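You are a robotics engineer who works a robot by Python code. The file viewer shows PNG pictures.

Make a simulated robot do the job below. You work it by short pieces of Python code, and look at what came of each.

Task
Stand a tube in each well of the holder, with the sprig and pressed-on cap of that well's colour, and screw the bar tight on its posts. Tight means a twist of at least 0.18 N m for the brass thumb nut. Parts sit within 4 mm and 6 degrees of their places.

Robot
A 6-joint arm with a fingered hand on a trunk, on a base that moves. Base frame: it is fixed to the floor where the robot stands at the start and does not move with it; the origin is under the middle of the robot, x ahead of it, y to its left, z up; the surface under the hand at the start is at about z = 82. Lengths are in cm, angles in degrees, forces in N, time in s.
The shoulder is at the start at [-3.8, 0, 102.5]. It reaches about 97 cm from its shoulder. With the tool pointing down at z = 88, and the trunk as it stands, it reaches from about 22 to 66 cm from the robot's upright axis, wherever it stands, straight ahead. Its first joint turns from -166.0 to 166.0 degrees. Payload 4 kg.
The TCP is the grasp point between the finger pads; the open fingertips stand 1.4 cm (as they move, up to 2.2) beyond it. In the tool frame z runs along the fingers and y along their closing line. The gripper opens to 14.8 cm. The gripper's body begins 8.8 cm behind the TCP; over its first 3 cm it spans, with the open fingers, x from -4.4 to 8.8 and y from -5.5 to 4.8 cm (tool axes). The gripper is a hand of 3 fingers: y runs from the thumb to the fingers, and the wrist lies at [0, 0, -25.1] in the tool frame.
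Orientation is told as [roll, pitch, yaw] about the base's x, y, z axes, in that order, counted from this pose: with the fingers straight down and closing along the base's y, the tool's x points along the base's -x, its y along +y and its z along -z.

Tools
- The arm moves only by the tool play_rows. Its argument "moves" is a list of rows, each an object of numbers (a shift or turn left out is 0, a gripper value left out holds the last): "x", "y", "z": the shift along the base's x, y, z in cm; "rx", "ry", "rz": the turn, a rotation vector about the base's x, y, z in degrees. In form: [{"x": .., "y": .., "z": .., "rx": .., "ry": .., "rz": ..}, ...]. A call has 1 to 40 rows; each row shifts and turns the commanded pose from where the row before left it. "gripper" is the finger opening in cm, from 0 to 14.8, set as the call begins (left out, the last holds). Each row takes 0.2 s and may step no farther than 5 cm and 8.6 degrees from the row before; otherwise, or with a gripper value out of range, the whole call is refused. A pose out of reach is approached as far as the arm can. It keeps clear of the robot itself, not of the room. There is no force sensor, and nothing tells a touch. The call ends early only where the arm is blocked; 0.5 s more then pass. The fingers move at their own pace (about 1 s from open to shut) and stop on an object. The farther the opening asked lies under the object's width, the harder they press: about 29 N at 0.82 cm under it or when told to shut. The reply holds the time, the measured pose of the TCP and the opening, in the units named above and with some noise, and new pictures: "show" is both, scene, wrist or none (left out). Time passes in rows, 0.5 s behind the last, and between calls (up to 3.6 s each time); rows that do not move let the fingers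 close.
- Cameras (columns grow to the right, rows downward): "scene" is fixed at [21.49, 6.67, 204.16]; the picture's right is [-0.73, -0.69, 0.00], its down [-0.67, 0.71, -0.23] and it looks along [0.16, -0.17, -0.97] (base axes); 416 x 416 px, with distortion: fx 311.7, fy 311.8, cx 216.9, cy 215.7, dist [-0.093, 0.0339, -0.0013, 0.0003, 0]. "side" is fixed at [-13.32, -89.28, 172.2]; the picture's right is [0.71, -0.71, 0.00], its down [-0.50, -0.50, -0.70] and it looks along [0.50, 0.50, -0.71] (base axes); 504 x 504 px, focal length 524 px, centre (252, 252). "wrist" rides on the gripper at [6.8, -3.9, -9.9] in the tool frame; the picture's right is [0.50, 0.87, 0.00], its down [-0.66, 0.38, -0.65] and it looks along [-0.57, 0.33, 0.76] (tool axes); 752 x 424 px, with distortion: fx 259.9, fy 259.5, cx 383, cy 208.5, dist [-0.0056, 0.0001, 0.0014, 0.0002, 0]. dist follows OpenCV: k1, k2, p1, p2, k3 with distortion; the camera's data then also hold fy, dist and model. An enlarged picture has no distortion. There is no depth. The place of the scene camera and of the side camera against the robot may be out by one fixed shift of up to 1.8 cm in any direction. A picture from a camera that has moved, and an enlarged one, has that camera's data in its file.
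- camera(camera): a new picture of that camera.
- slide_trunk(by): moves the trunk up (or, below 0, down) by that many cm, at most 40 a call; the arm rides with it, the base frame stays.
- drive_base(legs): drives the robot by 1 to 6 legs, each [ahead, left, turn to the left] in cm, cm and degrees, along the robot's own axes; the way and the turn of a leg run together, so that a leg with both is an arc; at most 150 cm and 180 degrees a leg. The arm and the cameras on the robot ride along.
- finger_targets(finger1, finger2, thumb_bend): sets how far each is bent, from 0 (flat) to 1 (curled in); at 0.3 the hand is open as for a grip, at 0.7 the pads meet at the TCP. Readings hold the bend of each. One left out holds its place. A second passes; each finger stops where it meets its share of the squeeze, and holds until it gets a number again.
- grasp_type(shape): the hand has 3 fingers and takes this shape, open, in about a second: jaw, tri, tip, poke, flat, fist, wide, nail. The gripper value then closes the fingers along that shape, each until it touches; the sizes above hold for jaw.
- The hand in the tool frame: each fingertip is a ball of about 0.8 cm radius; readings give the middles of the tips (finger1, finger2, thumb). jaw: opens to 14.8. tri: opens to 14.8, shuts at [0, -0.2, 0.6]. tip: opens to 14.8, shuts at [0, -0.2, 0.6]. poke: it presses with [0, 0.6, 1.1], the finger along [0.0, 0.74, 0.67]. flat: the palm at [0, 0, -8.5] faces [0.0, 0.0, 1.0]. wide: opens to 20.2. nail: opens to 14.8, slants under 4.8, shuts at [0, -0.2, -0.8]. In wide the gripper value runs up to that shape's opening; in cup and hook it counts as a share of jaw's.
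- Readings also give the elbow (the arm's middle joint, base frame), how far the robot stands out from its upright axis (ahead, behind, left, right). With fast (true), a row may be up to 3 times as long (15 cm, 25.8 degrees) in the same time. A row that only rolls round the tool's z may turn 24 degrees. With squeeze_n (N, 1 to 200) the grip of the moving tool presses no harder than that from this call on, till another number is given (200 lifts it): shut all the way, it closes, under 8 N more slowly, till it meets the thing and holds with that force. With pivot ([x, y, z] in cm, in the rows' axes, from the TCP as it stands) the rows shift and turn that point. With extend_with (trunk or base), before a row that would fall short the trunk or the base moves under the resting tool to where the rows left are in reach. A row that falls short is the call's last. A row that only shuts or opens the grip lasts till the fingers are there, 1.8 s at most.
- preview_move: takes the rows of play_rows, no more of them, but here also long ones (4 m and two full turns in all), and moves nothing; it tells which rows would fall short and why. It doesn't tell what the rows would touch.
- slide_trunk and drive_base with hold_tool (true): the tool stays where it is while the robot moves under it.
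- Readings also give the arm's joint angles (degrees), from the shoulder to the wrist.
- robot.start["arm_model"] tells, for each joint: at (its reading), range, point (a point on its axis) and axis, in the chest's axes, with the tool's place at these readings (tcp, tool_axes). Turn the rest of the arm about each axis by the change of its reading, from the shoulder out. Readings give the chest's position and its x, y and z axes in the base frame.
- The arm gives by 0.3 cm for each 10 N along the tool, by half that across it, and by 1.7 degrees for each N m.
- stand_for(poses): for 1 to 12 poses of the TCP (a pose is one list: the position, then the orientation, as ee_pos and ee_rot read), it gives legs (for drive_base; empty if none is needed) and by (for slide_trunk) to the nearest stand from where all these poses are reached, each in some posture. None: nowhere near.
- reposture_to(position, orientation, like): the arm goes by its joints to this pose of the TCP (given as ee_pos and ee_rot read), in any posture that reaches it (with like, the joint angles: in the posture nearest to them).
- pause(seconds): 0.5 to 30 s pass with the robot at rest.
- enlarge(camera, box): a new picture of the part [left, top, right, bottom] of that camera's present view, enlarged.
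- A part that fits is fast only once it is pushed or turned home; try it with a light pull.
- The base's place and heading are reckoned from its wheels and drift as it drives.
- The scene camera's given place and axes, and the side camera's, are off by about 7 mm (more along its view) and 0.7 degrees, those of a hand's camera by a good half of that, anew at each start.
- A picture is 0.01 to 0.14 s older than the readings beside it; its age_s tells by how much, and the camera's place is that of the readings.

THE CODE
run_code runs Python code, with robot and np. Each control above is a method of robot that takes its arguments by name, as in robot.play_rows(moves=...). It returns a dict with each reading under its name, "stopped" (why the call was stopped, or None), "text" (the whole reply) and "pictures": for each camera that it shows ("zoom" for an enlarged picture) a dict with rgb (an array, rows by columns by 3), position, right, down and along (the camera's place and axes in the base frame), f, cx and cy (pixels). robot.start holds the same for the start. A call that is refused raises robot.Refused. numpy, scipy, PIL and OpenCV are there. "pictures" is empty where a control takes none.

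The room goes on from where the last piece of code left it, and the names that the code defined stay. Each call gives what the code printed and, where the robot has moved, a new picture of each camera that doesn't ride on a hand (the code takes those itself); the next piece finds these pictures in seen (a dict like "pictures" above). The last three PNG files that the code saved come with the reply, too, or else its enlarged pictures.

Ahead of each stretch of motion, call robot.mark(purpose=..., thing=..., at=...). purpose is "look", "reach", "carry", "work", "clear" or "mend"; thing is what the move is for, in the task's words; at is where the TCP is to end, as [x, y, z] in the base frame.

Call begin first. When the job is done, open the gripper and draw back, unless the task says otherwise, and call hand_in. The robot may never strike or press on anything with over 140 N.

Request:
begin()

```text
The code runs in /workdir/runs/start0.
time_s: 0.0
ee_pos: [44.91, -4.47, 110.17]
ee_rot: [0.0, 0.1, 0.0]
gripper_width: 14.8
shape: jaw
bend: [0.3, 0.3, 0.3]
fingertips: [[7.11, 4.08, 0.55], [-7.14, 4.14, 0.58], [0.02, -8.17, 0.63]]
joint angles: [6.0, 5.7, 0.0, 83.3, 1.1, 80.2, -96.1]
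elbow: [10.55, -0.75, 137.25]
trunk travel left (down, up): [-17.5, 14.2]
robot x, y, heading: [-0.22, -0.21, 0.0]
stands out: [53.2, 31.3, 35.8, 26.0]
chest position: [-6.72, 0.11, 103.08]
chest axes: [[0.9823, 0.0, -0.1875], [0.0, 1.0, 0.0], [0.1875, 0.0, 0.9823]]
at 0 s; pictures: scene, side
```

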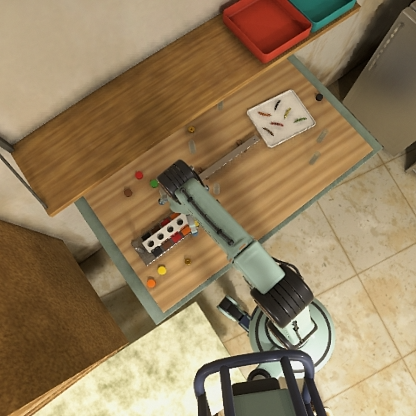

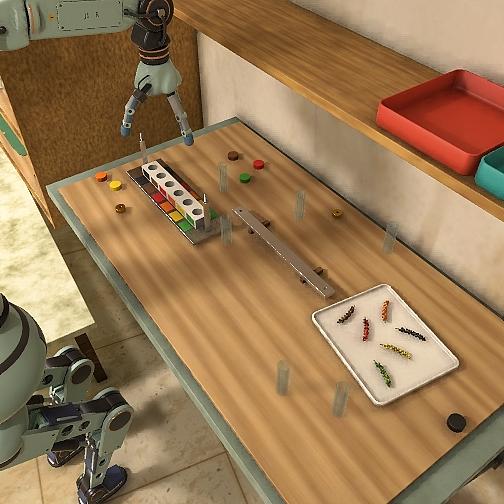

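```python
import json
print({k:(v if k not in('pictures','text') else None) for k,v in robot.start.items()})
print(robot.start['pictures'].keys())
for k,v in robot.start['pictures'].items(): print(k,{a:b for a,b in v.items() if a!='rgb'})
from PIL import Image
def save(p,name,sc=1):
    im=Image.fromarray(p['rgb'] if isinstance(p,dict) else p)
    if sc!=1: im=im.resize((int(im.width*sc),int(im.height*sc)),Image.LANCZOS)
    im.save(name)
r=robot.enlarge(camera='side',box=[80,120,280,280]); z1=r['pictures']['zoom']; print(z1['rgb'].shape,{a:b for a,b in z1.items() if a!='rgb'})
save(z1,'z1.png')
r=robot.enlarge(camera='side',box=[260,260,480,450]); z2=r['pictures']['zoom'];save(z2,'z2.png')
r=robot.camera(camera='wrist'); w0=r['pictures']['wrist'];save(w0,'w0.png',1.5);print({a:b for a,b in w0.items() if a!='rgb'})
```

```text
{'stopped': None, 'text': None, 'time_s': 0.0, 'ee_pos': [44.91, -4.47, 110.17], 'ee_rot': [0.0, 0.1, 0.0], 'gripper_width': 14.8, 'shape': 'jaw', 'bend': [0.3, 0.3, 0.3], 'fingertips': [[7.11, 4.08, 0.55], [-7.14, 4.14, 0.58], [0.02, -8.17, 0.63]], 'joint angles': [6.0, 5.7, 0.0, 83.3, 1.1, 80.2, -96.1], 'elbow': [10.55, -0.75, 137.25], 'trunk travel left (down, up)': [-17.5, 14.2], 'robot x, y, heading': [-0.22, -0.21, 0.0], 'stands out': [53.2, 31.3, 35.8, 26.0], 'chest position': [-6.72, 0.11, 103.08], 'chest axes': [[0.9823, 0.0, -0.1875], [0.0, 1.0, 0.0], [0.1875, 0.0, 0.9823]], 'pictures': None, 'arm_model': {'at': [6.02, 5.74, 0.0, 83.27, 1.15, 80.23, -96.11], 'range': [[-164.0, 164.0], [-84.0, 118.0], [0.0, 0.0], [2.0, 147.0], [-164.0, 164.0], [-115.0, 115.0], [-172.0, 172.0]], 'point': [[3.0, 0.0, -16.75], [3.0, 0.0, 0.0], [4.12, -0.12, 11.18], [10.49, -0.79, 36.87], [21.42, -1.94, 40.86], [44.79, -4.41, 41.27], [46.1, -4.41, 34.39]], 'axis':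 [[0.0, 0.0, -1.0], [0.1049, 0.9945, 0.0], [0.0, 0.0, 0.0], [0.1049, 0.9945, 0.0], [0.9943, -0.1049, 0.0173], [0.1045, 0.9943, 0.02], [0.1877, 0.0, -0.9822]], 'slides': [False, False, False, False, False, False, False], 'tcp': [49.49, -4.41, 16.65], 'tool_axes': [[-0.9822, 0.0, -0.1877], [-0.0001, 1.0, 0.0], [0.1877, 0.0, -0.9822]]}}
dict_keys(['scene', 'wrist', 'side'])
scene {'position': array([ 21.49,   6.67, 204.16]), 'right': array([-0.7281, -0.6854,  0.    ]), 'down': array([-0.6668,  0.7084, -0.2315]), 'along': array([ 0.1587, -0.1686, -0.9728]), 'f': 311.7, 'cx': 216.9, 'cy': 215.7, 'fy': 311.8, 'dist': array([-0.093 ,  0.0339, -0.0013,  0.0003,  0.    ]), 'model': 'radial', 'age_s': 0.087}
wrist {'position': array([ 38.12,  -8.43, 120.03]), 'right': array([-0.4989,  0.8667,  0.    ]), 'down': array([0.6553, 0.3772, 0.6544]), 'along': array([ 0.5672,  0.3265, -0.7561]), 'f': 259.9, 'cx': 383.0, 'cy': 208.5, 'fy': 259.5, 'dist': array([-0.0056,  0.0001,  0.0014,  0.0002,  0.    ]), 'model': 'radial', 'age_s': 0.035}
side {'position': array([-13.32, -89.28, 172.2 ]), 'right': array([ 0.7054, -0.7088,  0.    ]), 'down': array([-0.5033, -0.5009, -0.7041]), 'along': array([ 0.4991,  0.4967, -0.7101]), 'f': 524.5, 'cx': 252.0, 'cy': 252.0, 'age_s': 0.09}
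(504, 504, 3) {'position': array([-13.32, -89.28, 172.2 ]), 'right': array([ 0.7054, -0.7088,  0.    ]), 'down': array([-0.5033, -0.5009, -0.7041]), 'along': array([ 0.4991,  0.4967, -0.7101]), 'f': 1321.8, 'cx': 433.4, 'cy': 383.0, 'age_s': 0.09}
{'position': array([ 38.12,  -8.43, 120.03]), 'right': array([-0.4989,  0.8667,  0.    ]), 'down': array([0.6553, 0.3772, 0.6544]), 'along': array([ 0.5672,  0.3265, -0.7561]), 'f': 259.9, 'cx': 383.0, 'cy': 208.5, 'fy': 259.5, 'dist': array([-0.0056,  0.0001,  0.0014,  0.0002,  0.    ]), 'model': 'radial', 'age_s': 0.035}
at 0 s; pictures: z1.png, z2.png, w0.png
```

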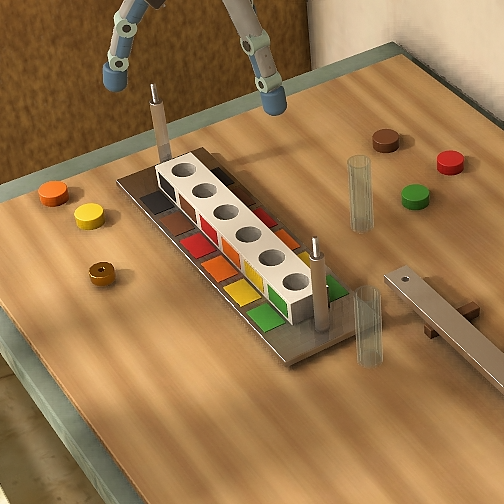

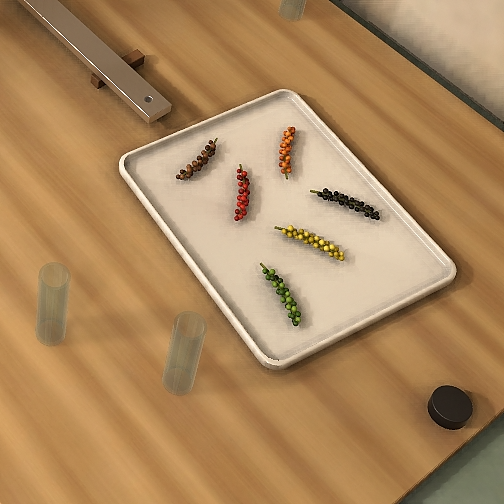

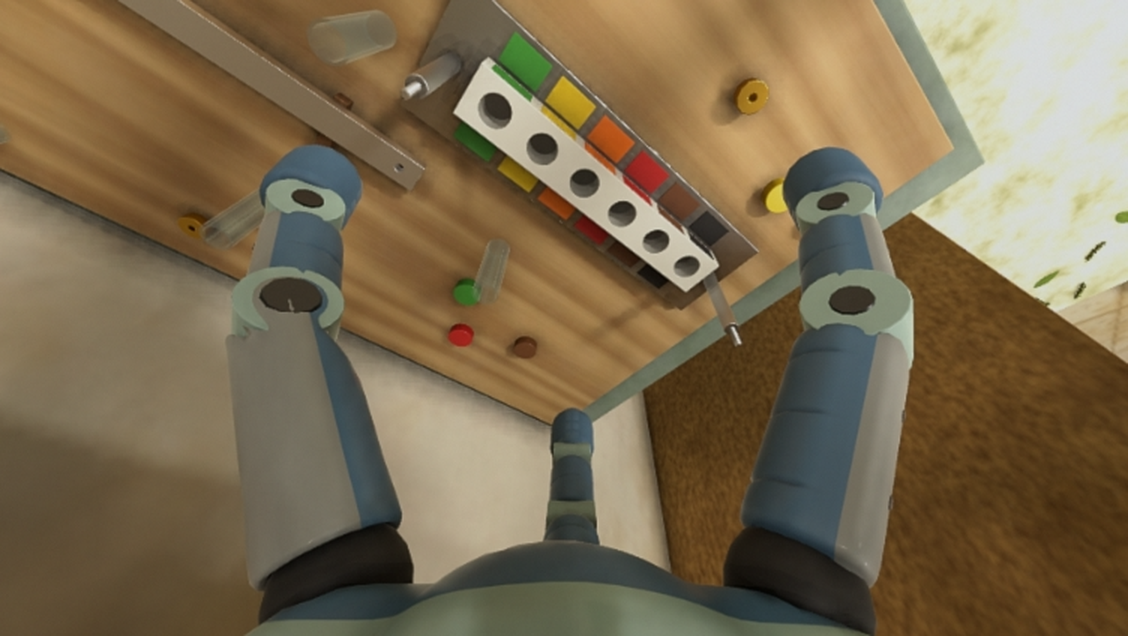

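```python
import cv2
def ray(p,u,v):
    f=p['f']; fy=p.get('fy',f)
    if 'dist' in p and p['dist'] is not None:
        K=np.array([[f,0,p['cx']],[0,fy,p['cy']],[0,0,1]])
        x,y=cv2.undistortPoints(np.array([[[u,v]]],float),K,np.array(p['dist'],float))[0,0]
    else: x,y=(u-p['cx'])/f,(v-p['cy'])/fy
    d=np.array(p['along'])+x*np.array(p['right'])+y*np.array(p['down'])
    return np.array(p['position'],float),d/np.linalg.norm(d)
def onz(p,u,v,z):
    o,d=ray(p,u,v); return o+d*(z-o[2])/d[2]
def proj(p,P):
    q=np.array(P,float)-np.array(p['position'])
    x,y,z=q@np.array(p['right']),q@np.array(p['down']),q@np.array(p['along'])
    x,y=x/z,y/z
    if 'dist' in p and p['dist'] is not None:
        k1,k2,p1,p2,k3=p['dist']; r2=x*x+y*y; s=1+k1*r2+k2*r2*r2+k3*r2**3
        x,y=x*s+2*p1*x*y+p2*(r2+2*x*x), y*s+p1*(r2+2*y*y)+2*p2*x*y
    return np.array([p['cx']+p['f']*x,p['cy']+p.get('fy',p['f'])*y]).T
def tri(*obs):
    A=np.zeros((3,3));b=np.zeros(3);R=[]
    for p,u,v in obs:
        o,d=ray(p,u,v);M=np.eye(3)-np.outer(d,d);A+=M;b+=M@o;R.append((o,M))
    P=np.linalg.solve(A,b)
    return P,[round(float(np.linalg.norm(M@(P-o))),2) for o,M in R]
def zoom(cam,box):
    return robot.enlarge(camera=cam,box=list(map(int,box)))['pictures']['zoom']
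np.set_printoptions(precision=2,suppress=True)
sA=zoom('scene',[110,200,220,310]); save(sA,'a.png',2)
sB=zoom('scene',[230,70,340,180]); save(sB,'b.png',2)
sC=zoom('scene',[115,95,245,225]); save(sC,'c.png',2)
print(sA['rgb'].shape)
```

```text
(416, 416, 3)
at 0 s; pictures: a.png, b.png, c.png
```

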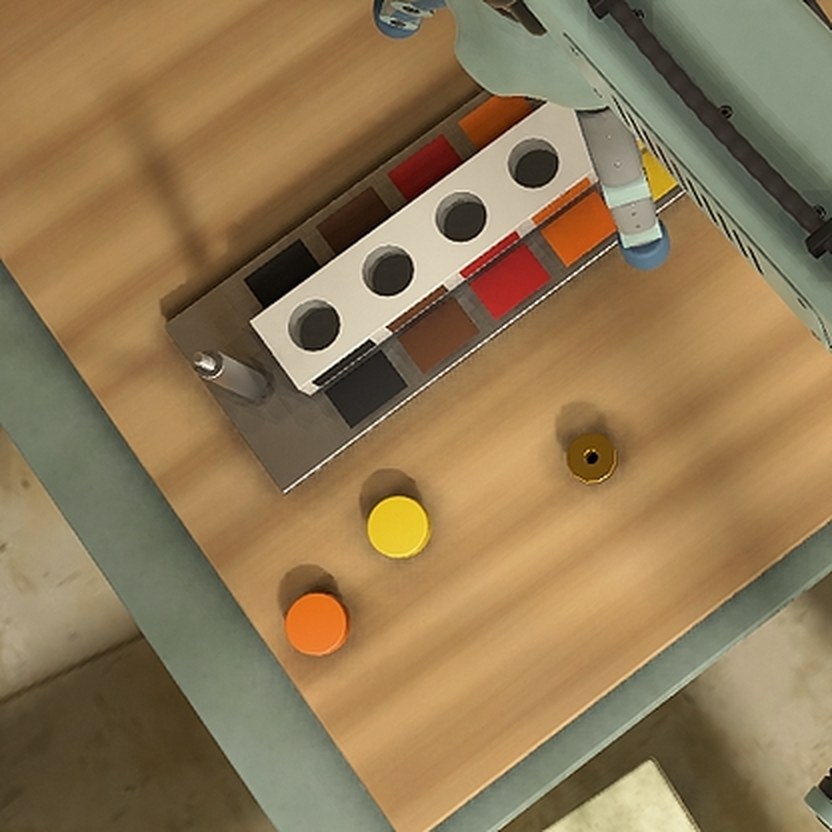

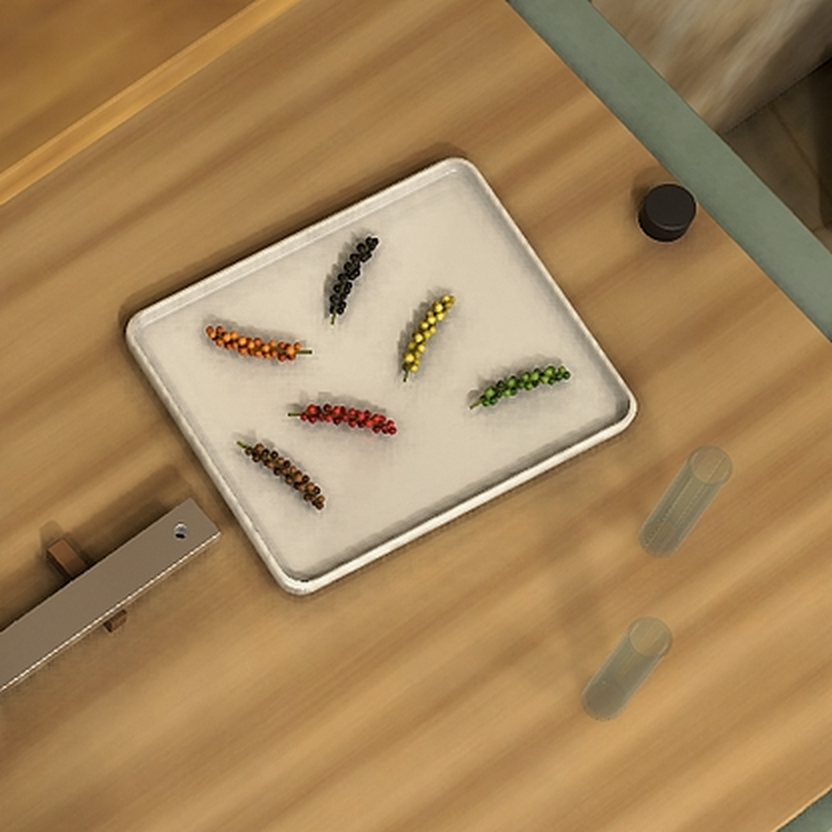

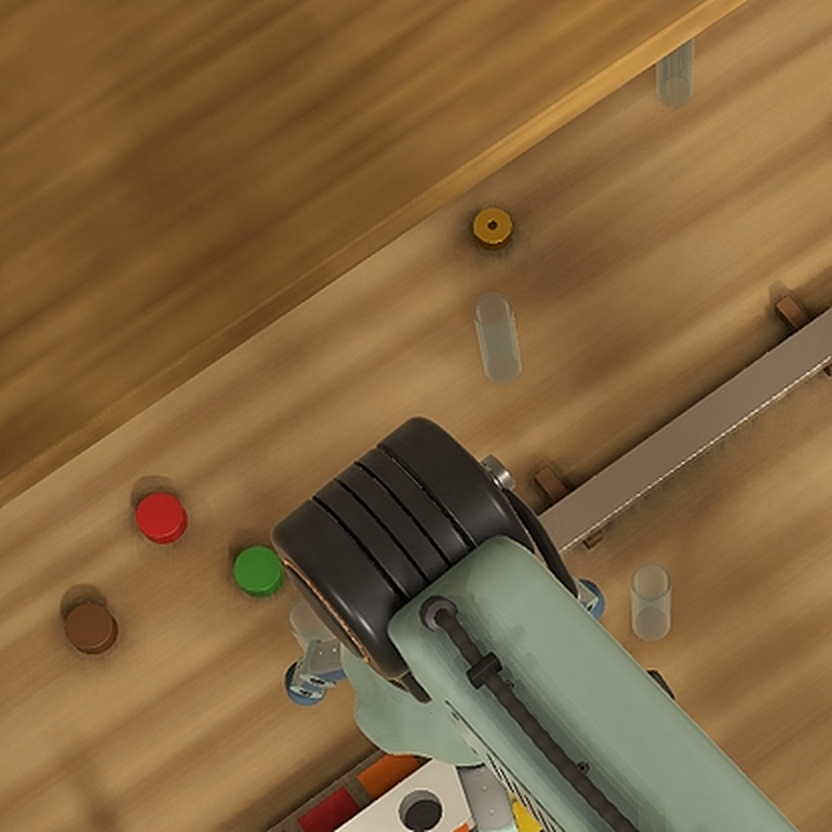

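```python
dA=zoom('side',[90,130,174,214]); save(dA,'a.png',2)
dB=zoom('side',[175,170,259,254]); save(dB,'b.png',2)
dC=zoom('side',[270,345,354,429]); save(dC,'c.png',2)
```

```text
at 0 s; pictures: a.png, b.png, c.png
```

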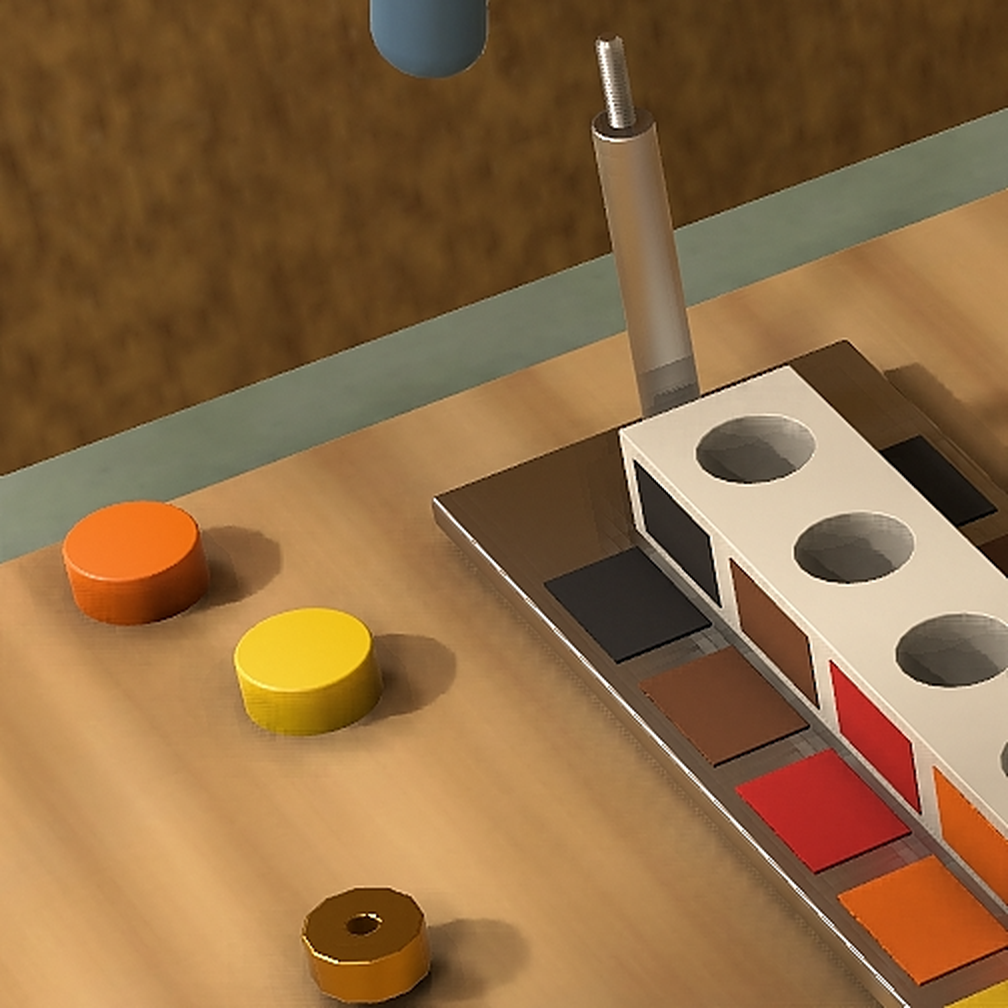

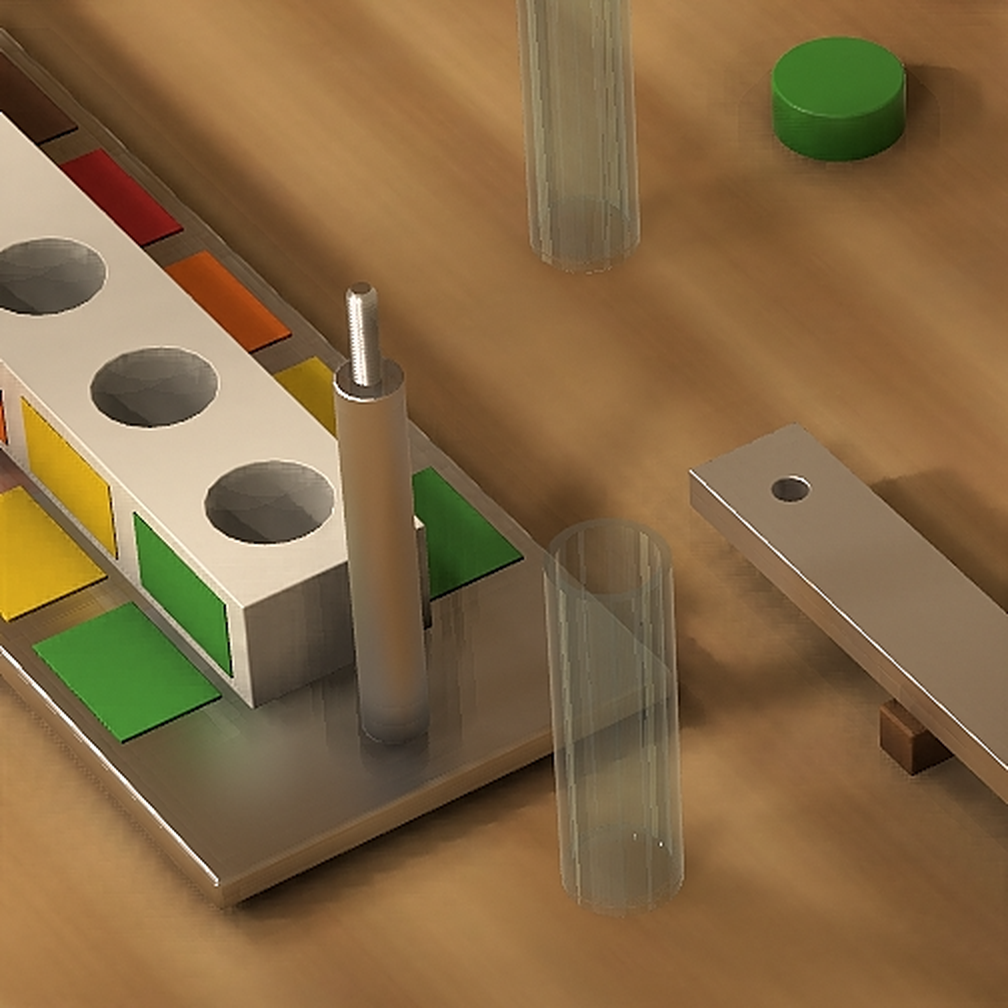

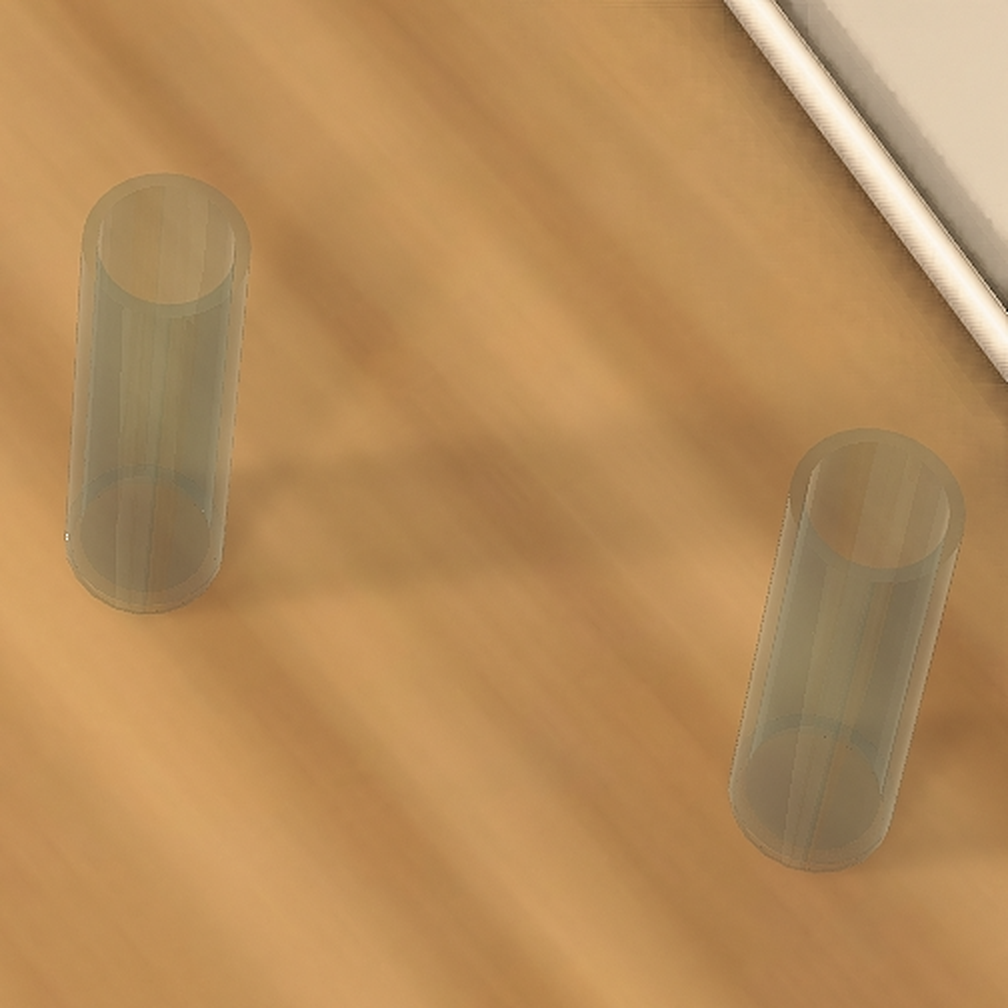

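```python
dD=zoom('side',[200,130,284,214]); save(dD,'a.png',2)
dE=zoom('side',[280,180,410,310]); save(dE,'b.png',2)
wA=zoom('wrist',[260,0,540,240]); save(wA,'c.png',2); print(wA['rgb'].shape)
```

```text
(421, 752, 3)
at 0 s; pictures: a.png, b.png, c.png
```

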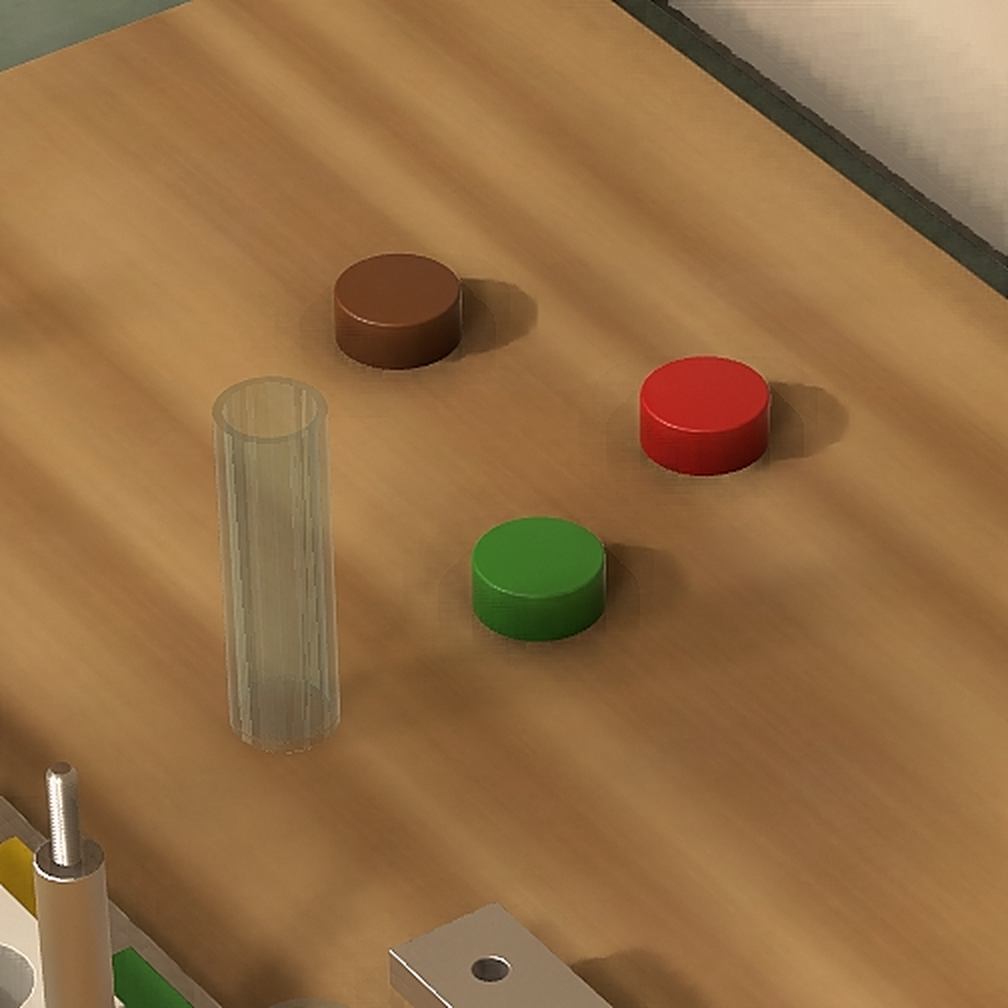

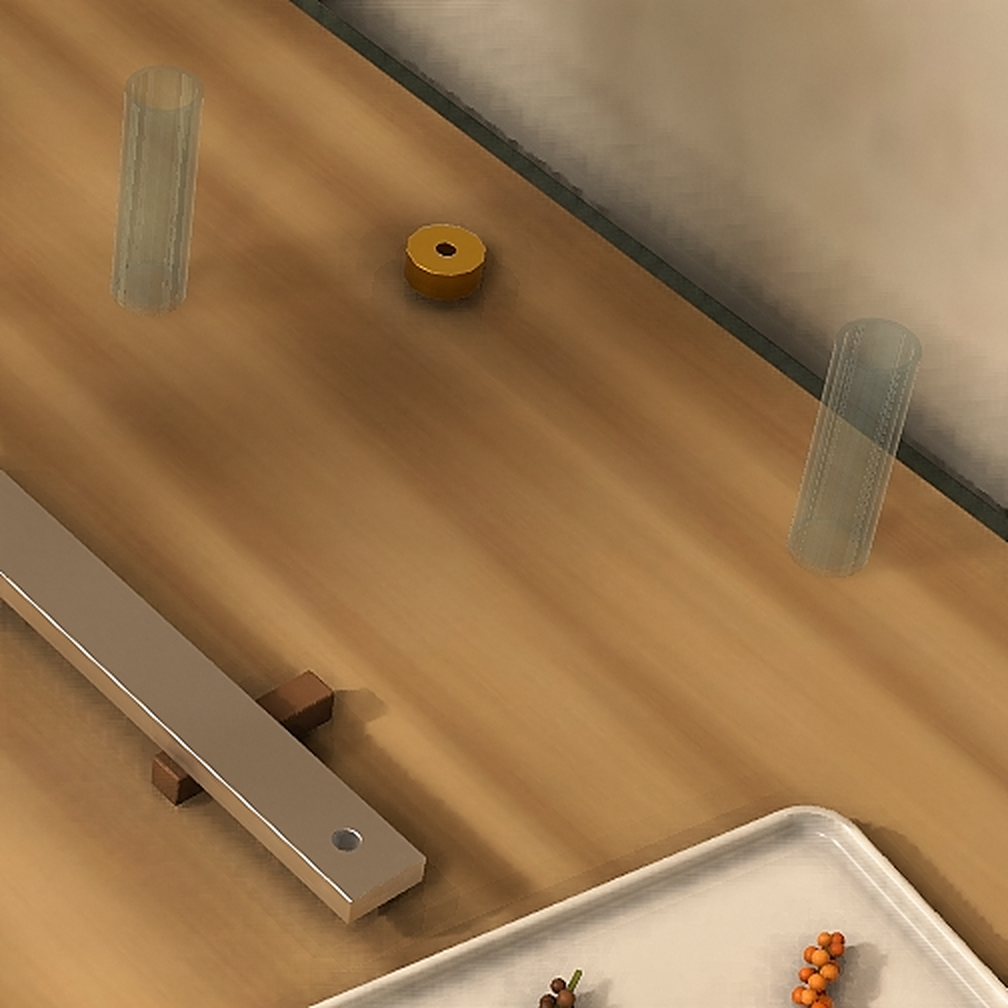

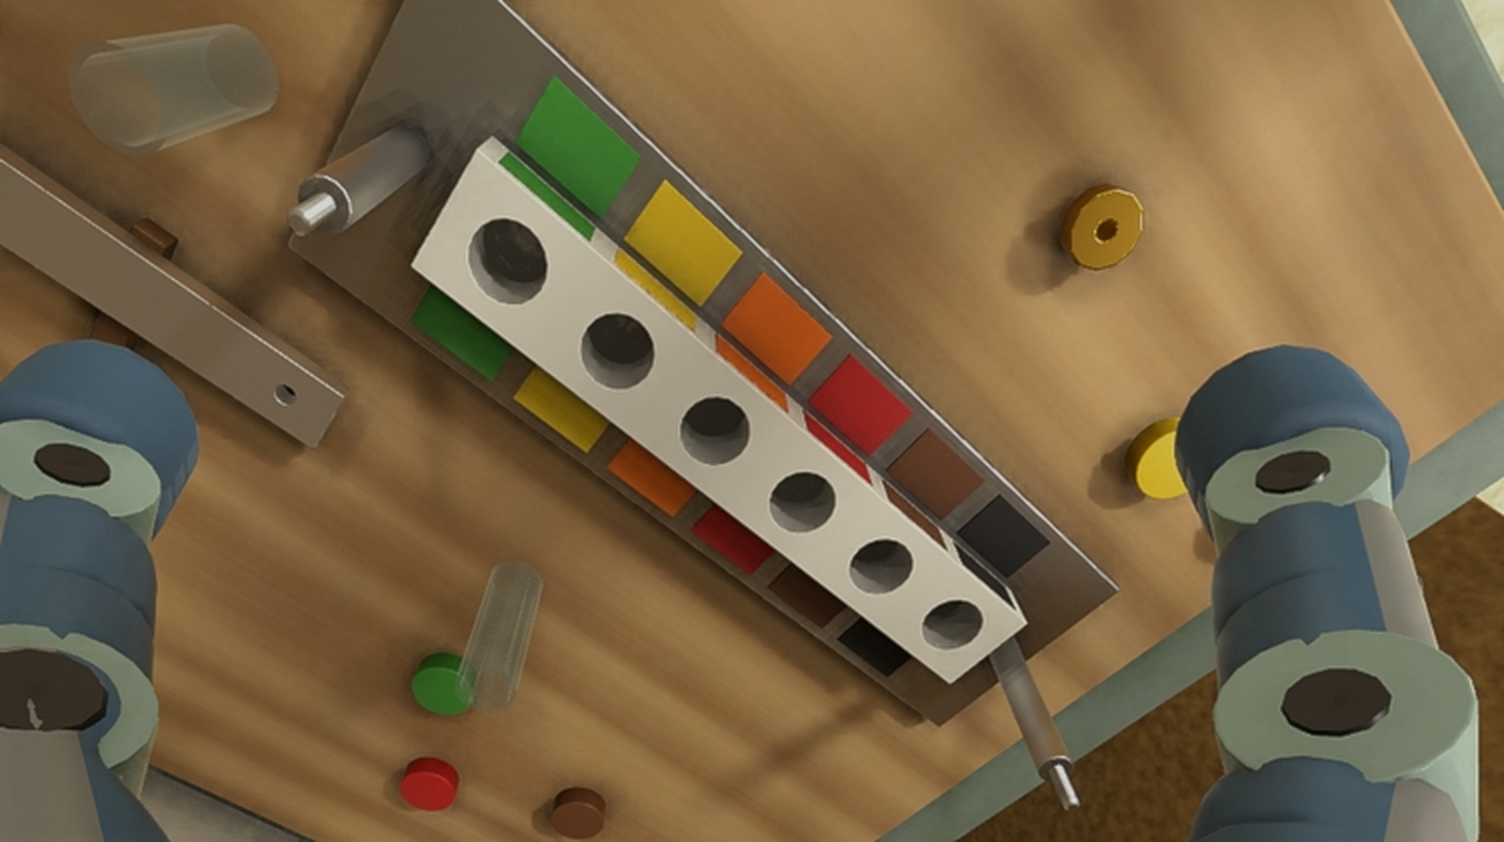

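```python
OBS={} # name -> list of (pic,camname,u,v)
def add(pic,cam,sc,**kw):
    for k,(u,v) in kw.items(): OBS.setdefault(k,[]).append((pic,cam,u/sc,v/sc))
add(sA,'scene',2,wK=(314,324),wB=(388,270),wR=(461,215),wO=(533,162),pLt=(203,361),cY=(398,525),cO=(316,623),nA=(591,457),b1=(284,492),b2=(166,322),k2=(250,320),k1=(305,392))
add(dA,'side',2,wK=(756,449),wB=(854,547),wR=(955,650),pLt=(609,42),pLs=(623,124),cO=(132,541),cY=(304,649),nA=(364,923),b1=(435,498),b2=(848,341),k1=(620,430),k2=(790,366))
add(dB,'side',2,wO=(45,275),wY=(154,386),wG=(269,502),pRt=(362,290),pRs=(370,378),h1=(790,488),e1=(690,471),e2=(797,423),k3=(243,606),cG=(838,77),t1t=(609,559),t1b=(622,872))
add(wA,'wrist',2,wG=(508,260),wY=(617,350),wO=(714,430),wR=(802,501),wB=(881,566),wK=(952,624),pRt=(300,220),pRs=(326,203),pLt=(1071,803),pLs=(1057,768),nA=(1106,230),h1=(286,393),e1=(344,398),e2=(316,446),cG=(442,687),cR=(428,787),cB=(579,815),k3=(478,149),k1=(1027,623),k2=(950,683),b1=(1118,588),t1t=(116,103),t1b=(241,66),t2t=(487,690),t2b=(519,584))
add(sC,'scene',2,cG=(257,569),cR=(160,516),cB=(89,625),nB=(492,225),t1t=(651,585),t1b=(651,622),t3t=(494,311),t3b=(502,365),t4b=(675,90))
add(dD,'side',2,cB=(398,289),cR=(705,393),t2t=(270,409),t2b=(285,718))
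add(dE,'side',2,t3t=(163,88),t3b=(149,290),nB=(445,249),t4t=(878,346),t4b=(830,548),h2=(346,839))
add(sB,'scene',2,h2=(181,530),t5t=(650,638),t5b=(604,697),t6t=(710,466),t6b=(661,535),cK=(669,207))
add(dC,'side',2,t5t=(166,245),t5b=(145,541),t6t=(877,505),t6b=(811,795))
add(z2,'side',1,cK=(451,404))
for k,o in OBS.items():
    if len(o)>1:
        P,e=tri(*[(a,c,d) for a,b,c,d in o]); print(k,P,e,[b for a,b,c,d in o])
save(zoom('scene',[180,240,356,416]),'a.png',2)
save(zoom('side',[0,250,254,504]),'b.png',1.5)
save(zoom('side',[250,0,504,254]),'c.png',1.5)
```

```text
wK [51.06 11.86 87.58] [0.47, 0.8, 0.51] ['scene', 'side', 'wrist']
wB [50.32  7.4  87.6 ] [0.5, 0.78, 0.53] ['scene', 'side', 'wrist']
wR [49.6   2.92 87.58] [0.6, 0.79, 0.54] ['scene', 'side', 'wrist']
wO [48.94 -1.52 87.5 ] [0.63, 0.71, 0.57] ['scene', 'side', 'wrist']
pLt [51.62 16.11 95.89] [0.23, 0.68, 0.48] ['scene', 'side', 'wrist']
cY [41.03 16.07 84.72] [0.58, 0.58] ['scene', 'side']
cO [40.6  22.32 84.62] [0.55, 0.55] ['scene', 'side']
nA [36.69  7.28 84.79] [0.62, 0.8, 0.75] ['scene', 'side', 'wrist']
b1 [46.86 19.04 84.59] [0.38, 0.81, 0.64] ['scene', 'side', 'wrist']
b2 [57.28 17.1  84.52] [0.63, 0.63] ['scene', 'side']
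k2 [53.58 13.9  87.58] [0.44, 0.79, 0.5] ['scene', 'side', 'wrist']
k1 [49.16 14.5  87.7 ] [0.28, 0.72, 0.69] ['scene', 'side', 'wrist']
pLs [53.36 19.33 91.06] [0.44, 0.44] ['side', 'wrist']
wY [48.52 -5.22 86.45] [0.4, 0.4] ['side', 'wrist']
wG [47.75 -9.76 86.44] [0.37, 0.37] ['side', 'wrist']
pRt [ 46.99 -14.19  95.03] [0.28, 0.28] ['side', 'wrist']
pRs [ 47.04 -14.21  92.81] [0.3, 0.3] ['side', 'wrist']
h1 [ 57.01 -15.58  84.76] [0.3, 0.3] ['side', 'wrist']
e1 [ 56.07 -13.57  84.64] [0.37, 0.37] ['side', 'wrist']
e2 [ 58.68 -14.04  84.63] [0.27, 0.27] ['side', 'wrist']
k3 [ 45.28 -11.8   86.38] [0.36, 0.36] ['side', 'wrist']
cG [68.35 -5.81 84.53] [0.56, 0.4, 0.71] ['side', 'wrist', 'scene']
t1t [ 47.85 -20.48  91.52] [0.53, 0.63, 0.76] ['side', 'wrist', 'scene']
t1b [ 47.85 -20.56  83.15] [0.62, 0.66, 0.97] ['side', 'wrist', 'scene']
cR [75.55 -4.06 84.49] [0.36, 0.69, 0.48] ['wrist', 'scene', 'side']
cB [73.35  4.1  84.57] [0.32, 0.71, 0.53] ['wrist', 'scene', 'side']
t2t [61.38 -4.37 91.37] [0.35, 0.35] ['wrist', 'side']
t2b [61.75 -4.12 82.53] [0.44, 0.44] ['wrist', 'side']
nB [ 74.06 -33.68  85.04] [0.64, 0.64] ['scene', 'side']
t3t [ 66.72 -27.16  92.17] [0.57, 0.57] ['scene', 'side']
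t3b [ 66.93 -27.25  83.72] [0.69, 0.69] ['scene', 'side']
t4b [ 72.59 -50.04  83.8 ] [0.65, 0.65] ['scene', 'side']
h2 [ 51.3  -48.06  85.97] [0.67, 0.67] ['side', 'scene']
t5t [ 27.38 -57.5   92.42] [0.63, 0.63] ['scene', 'side']
t5b [ 27.4  -57.63  84.19] [0.71, 0.71] ['scene', 'side']
t6t [ 31.38 -67.56  92.36] [0.61, 0.61] ['scene', 'side']
t6b [ 31.39 -67.67  84.11] [0.7, 0.7] ['scene', 'side']
cK [ 44.45 -84.12  84.82] [0.66, 0.66] ['scene', 'side']
at 0 s; pictures: a.png, b.png, c.png
```

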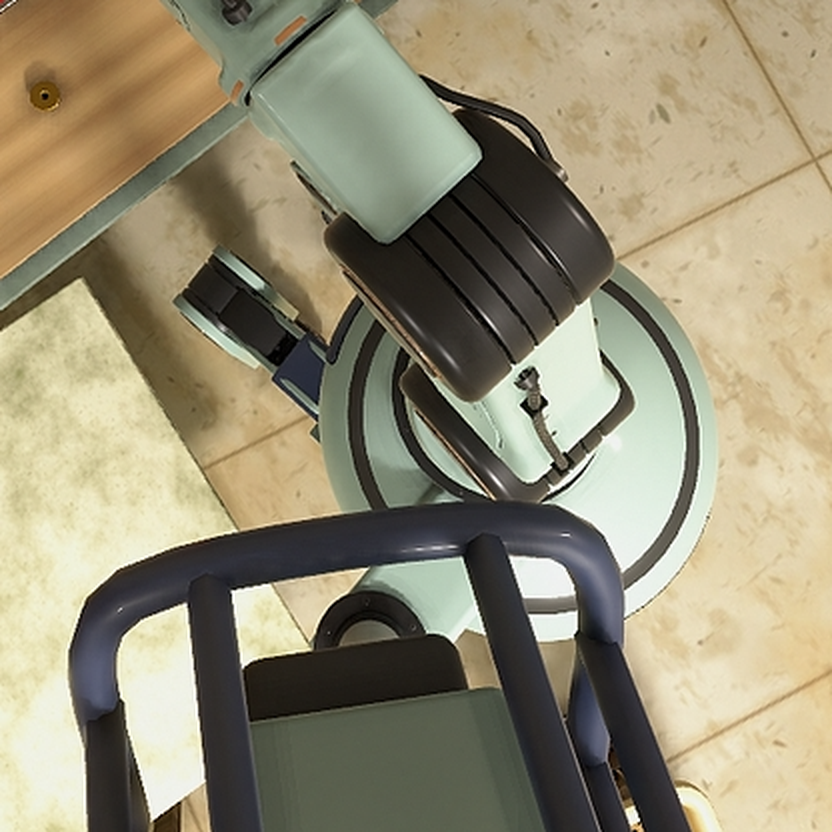

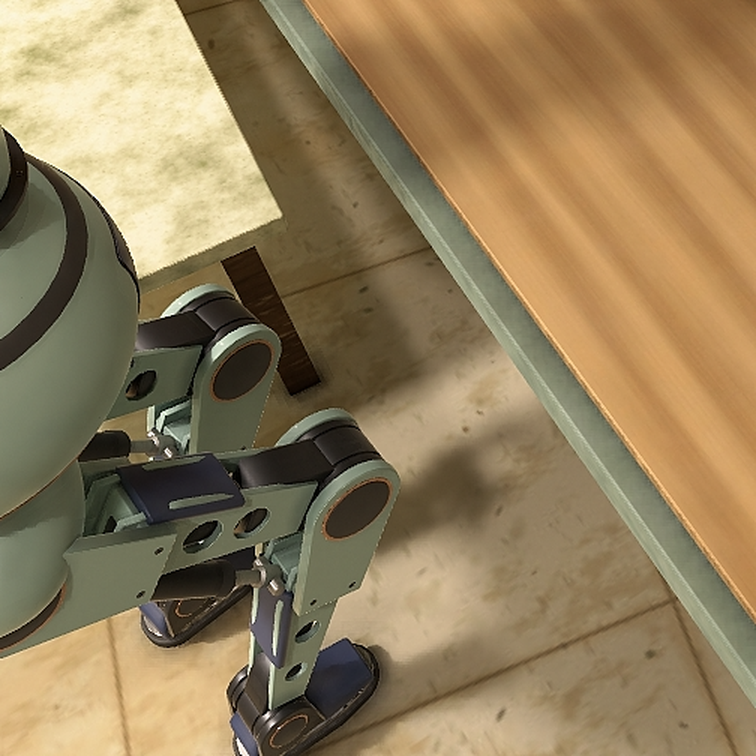

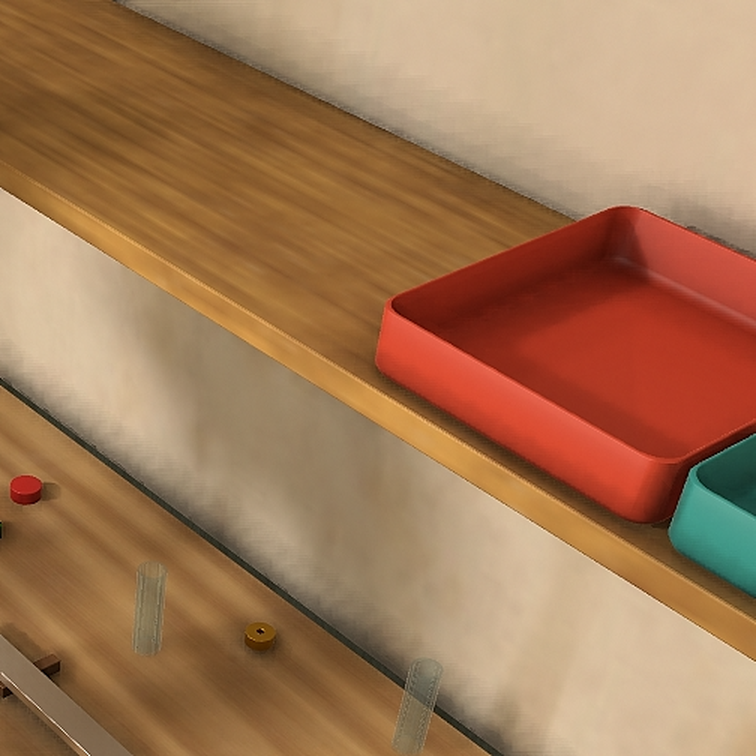

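```python
from scipy.spatial.transform import Rotation as Rot
from PIL import ImageDraw
R0=np.diag([-1.,1,-1])
def Rtool(rpy): return Rot.from_euler('xyz',rpy,degrees=True).as_matrix()@R0
def tips(r): return np.array(r['ee_pos'])+np.array(r['fingertips'])@Rtool(r['ee_rot']).T
T0=tips(robot.start);print(T0)
def mark(p,pts,name,sc=2,rad=3,col=(255,0,255)):
    im=Image.fromarray(p['rgb']).resize((p['rgb'].shape[1]*sc,p['rgb'].shape[0]*sc),Image.LANCZOS);d=ImageDraw.Draw(im)
    for P in pts:
        u,v=proj(p,P)*sc; d.ellipse([u-rad,v-rad,u+rad,v+rad],outline=col)
    im.save(name)
fA=zoom('side',[112,80,206,174]); mark(fA,T0,'a.png')
fB=zoom('scene',[150,165,220,235]); mark(fB,T0,'b.png')
mark(w0,T0,'c.png')
for p in (fA,fB,w0): print(proj(p,T0)*2)
```

```text
[[ 37.8   -0.39 109.63]
 [ 52.05  -0.33 109.58]
 [ 44.89 -12.64 109.54]]
[[172.78 552.78]
 [715.68 297.02]
 [832.87 656.76]]
[[524.23 833.2 ]
 [139.43 473.03]
 [653.45 327.91]]
[[1124.11  217.77]
 [ 768.01  567.42]
 [ 416.43  217.85]]
at 0 s; pictures: a.png, b.png, c.png
```

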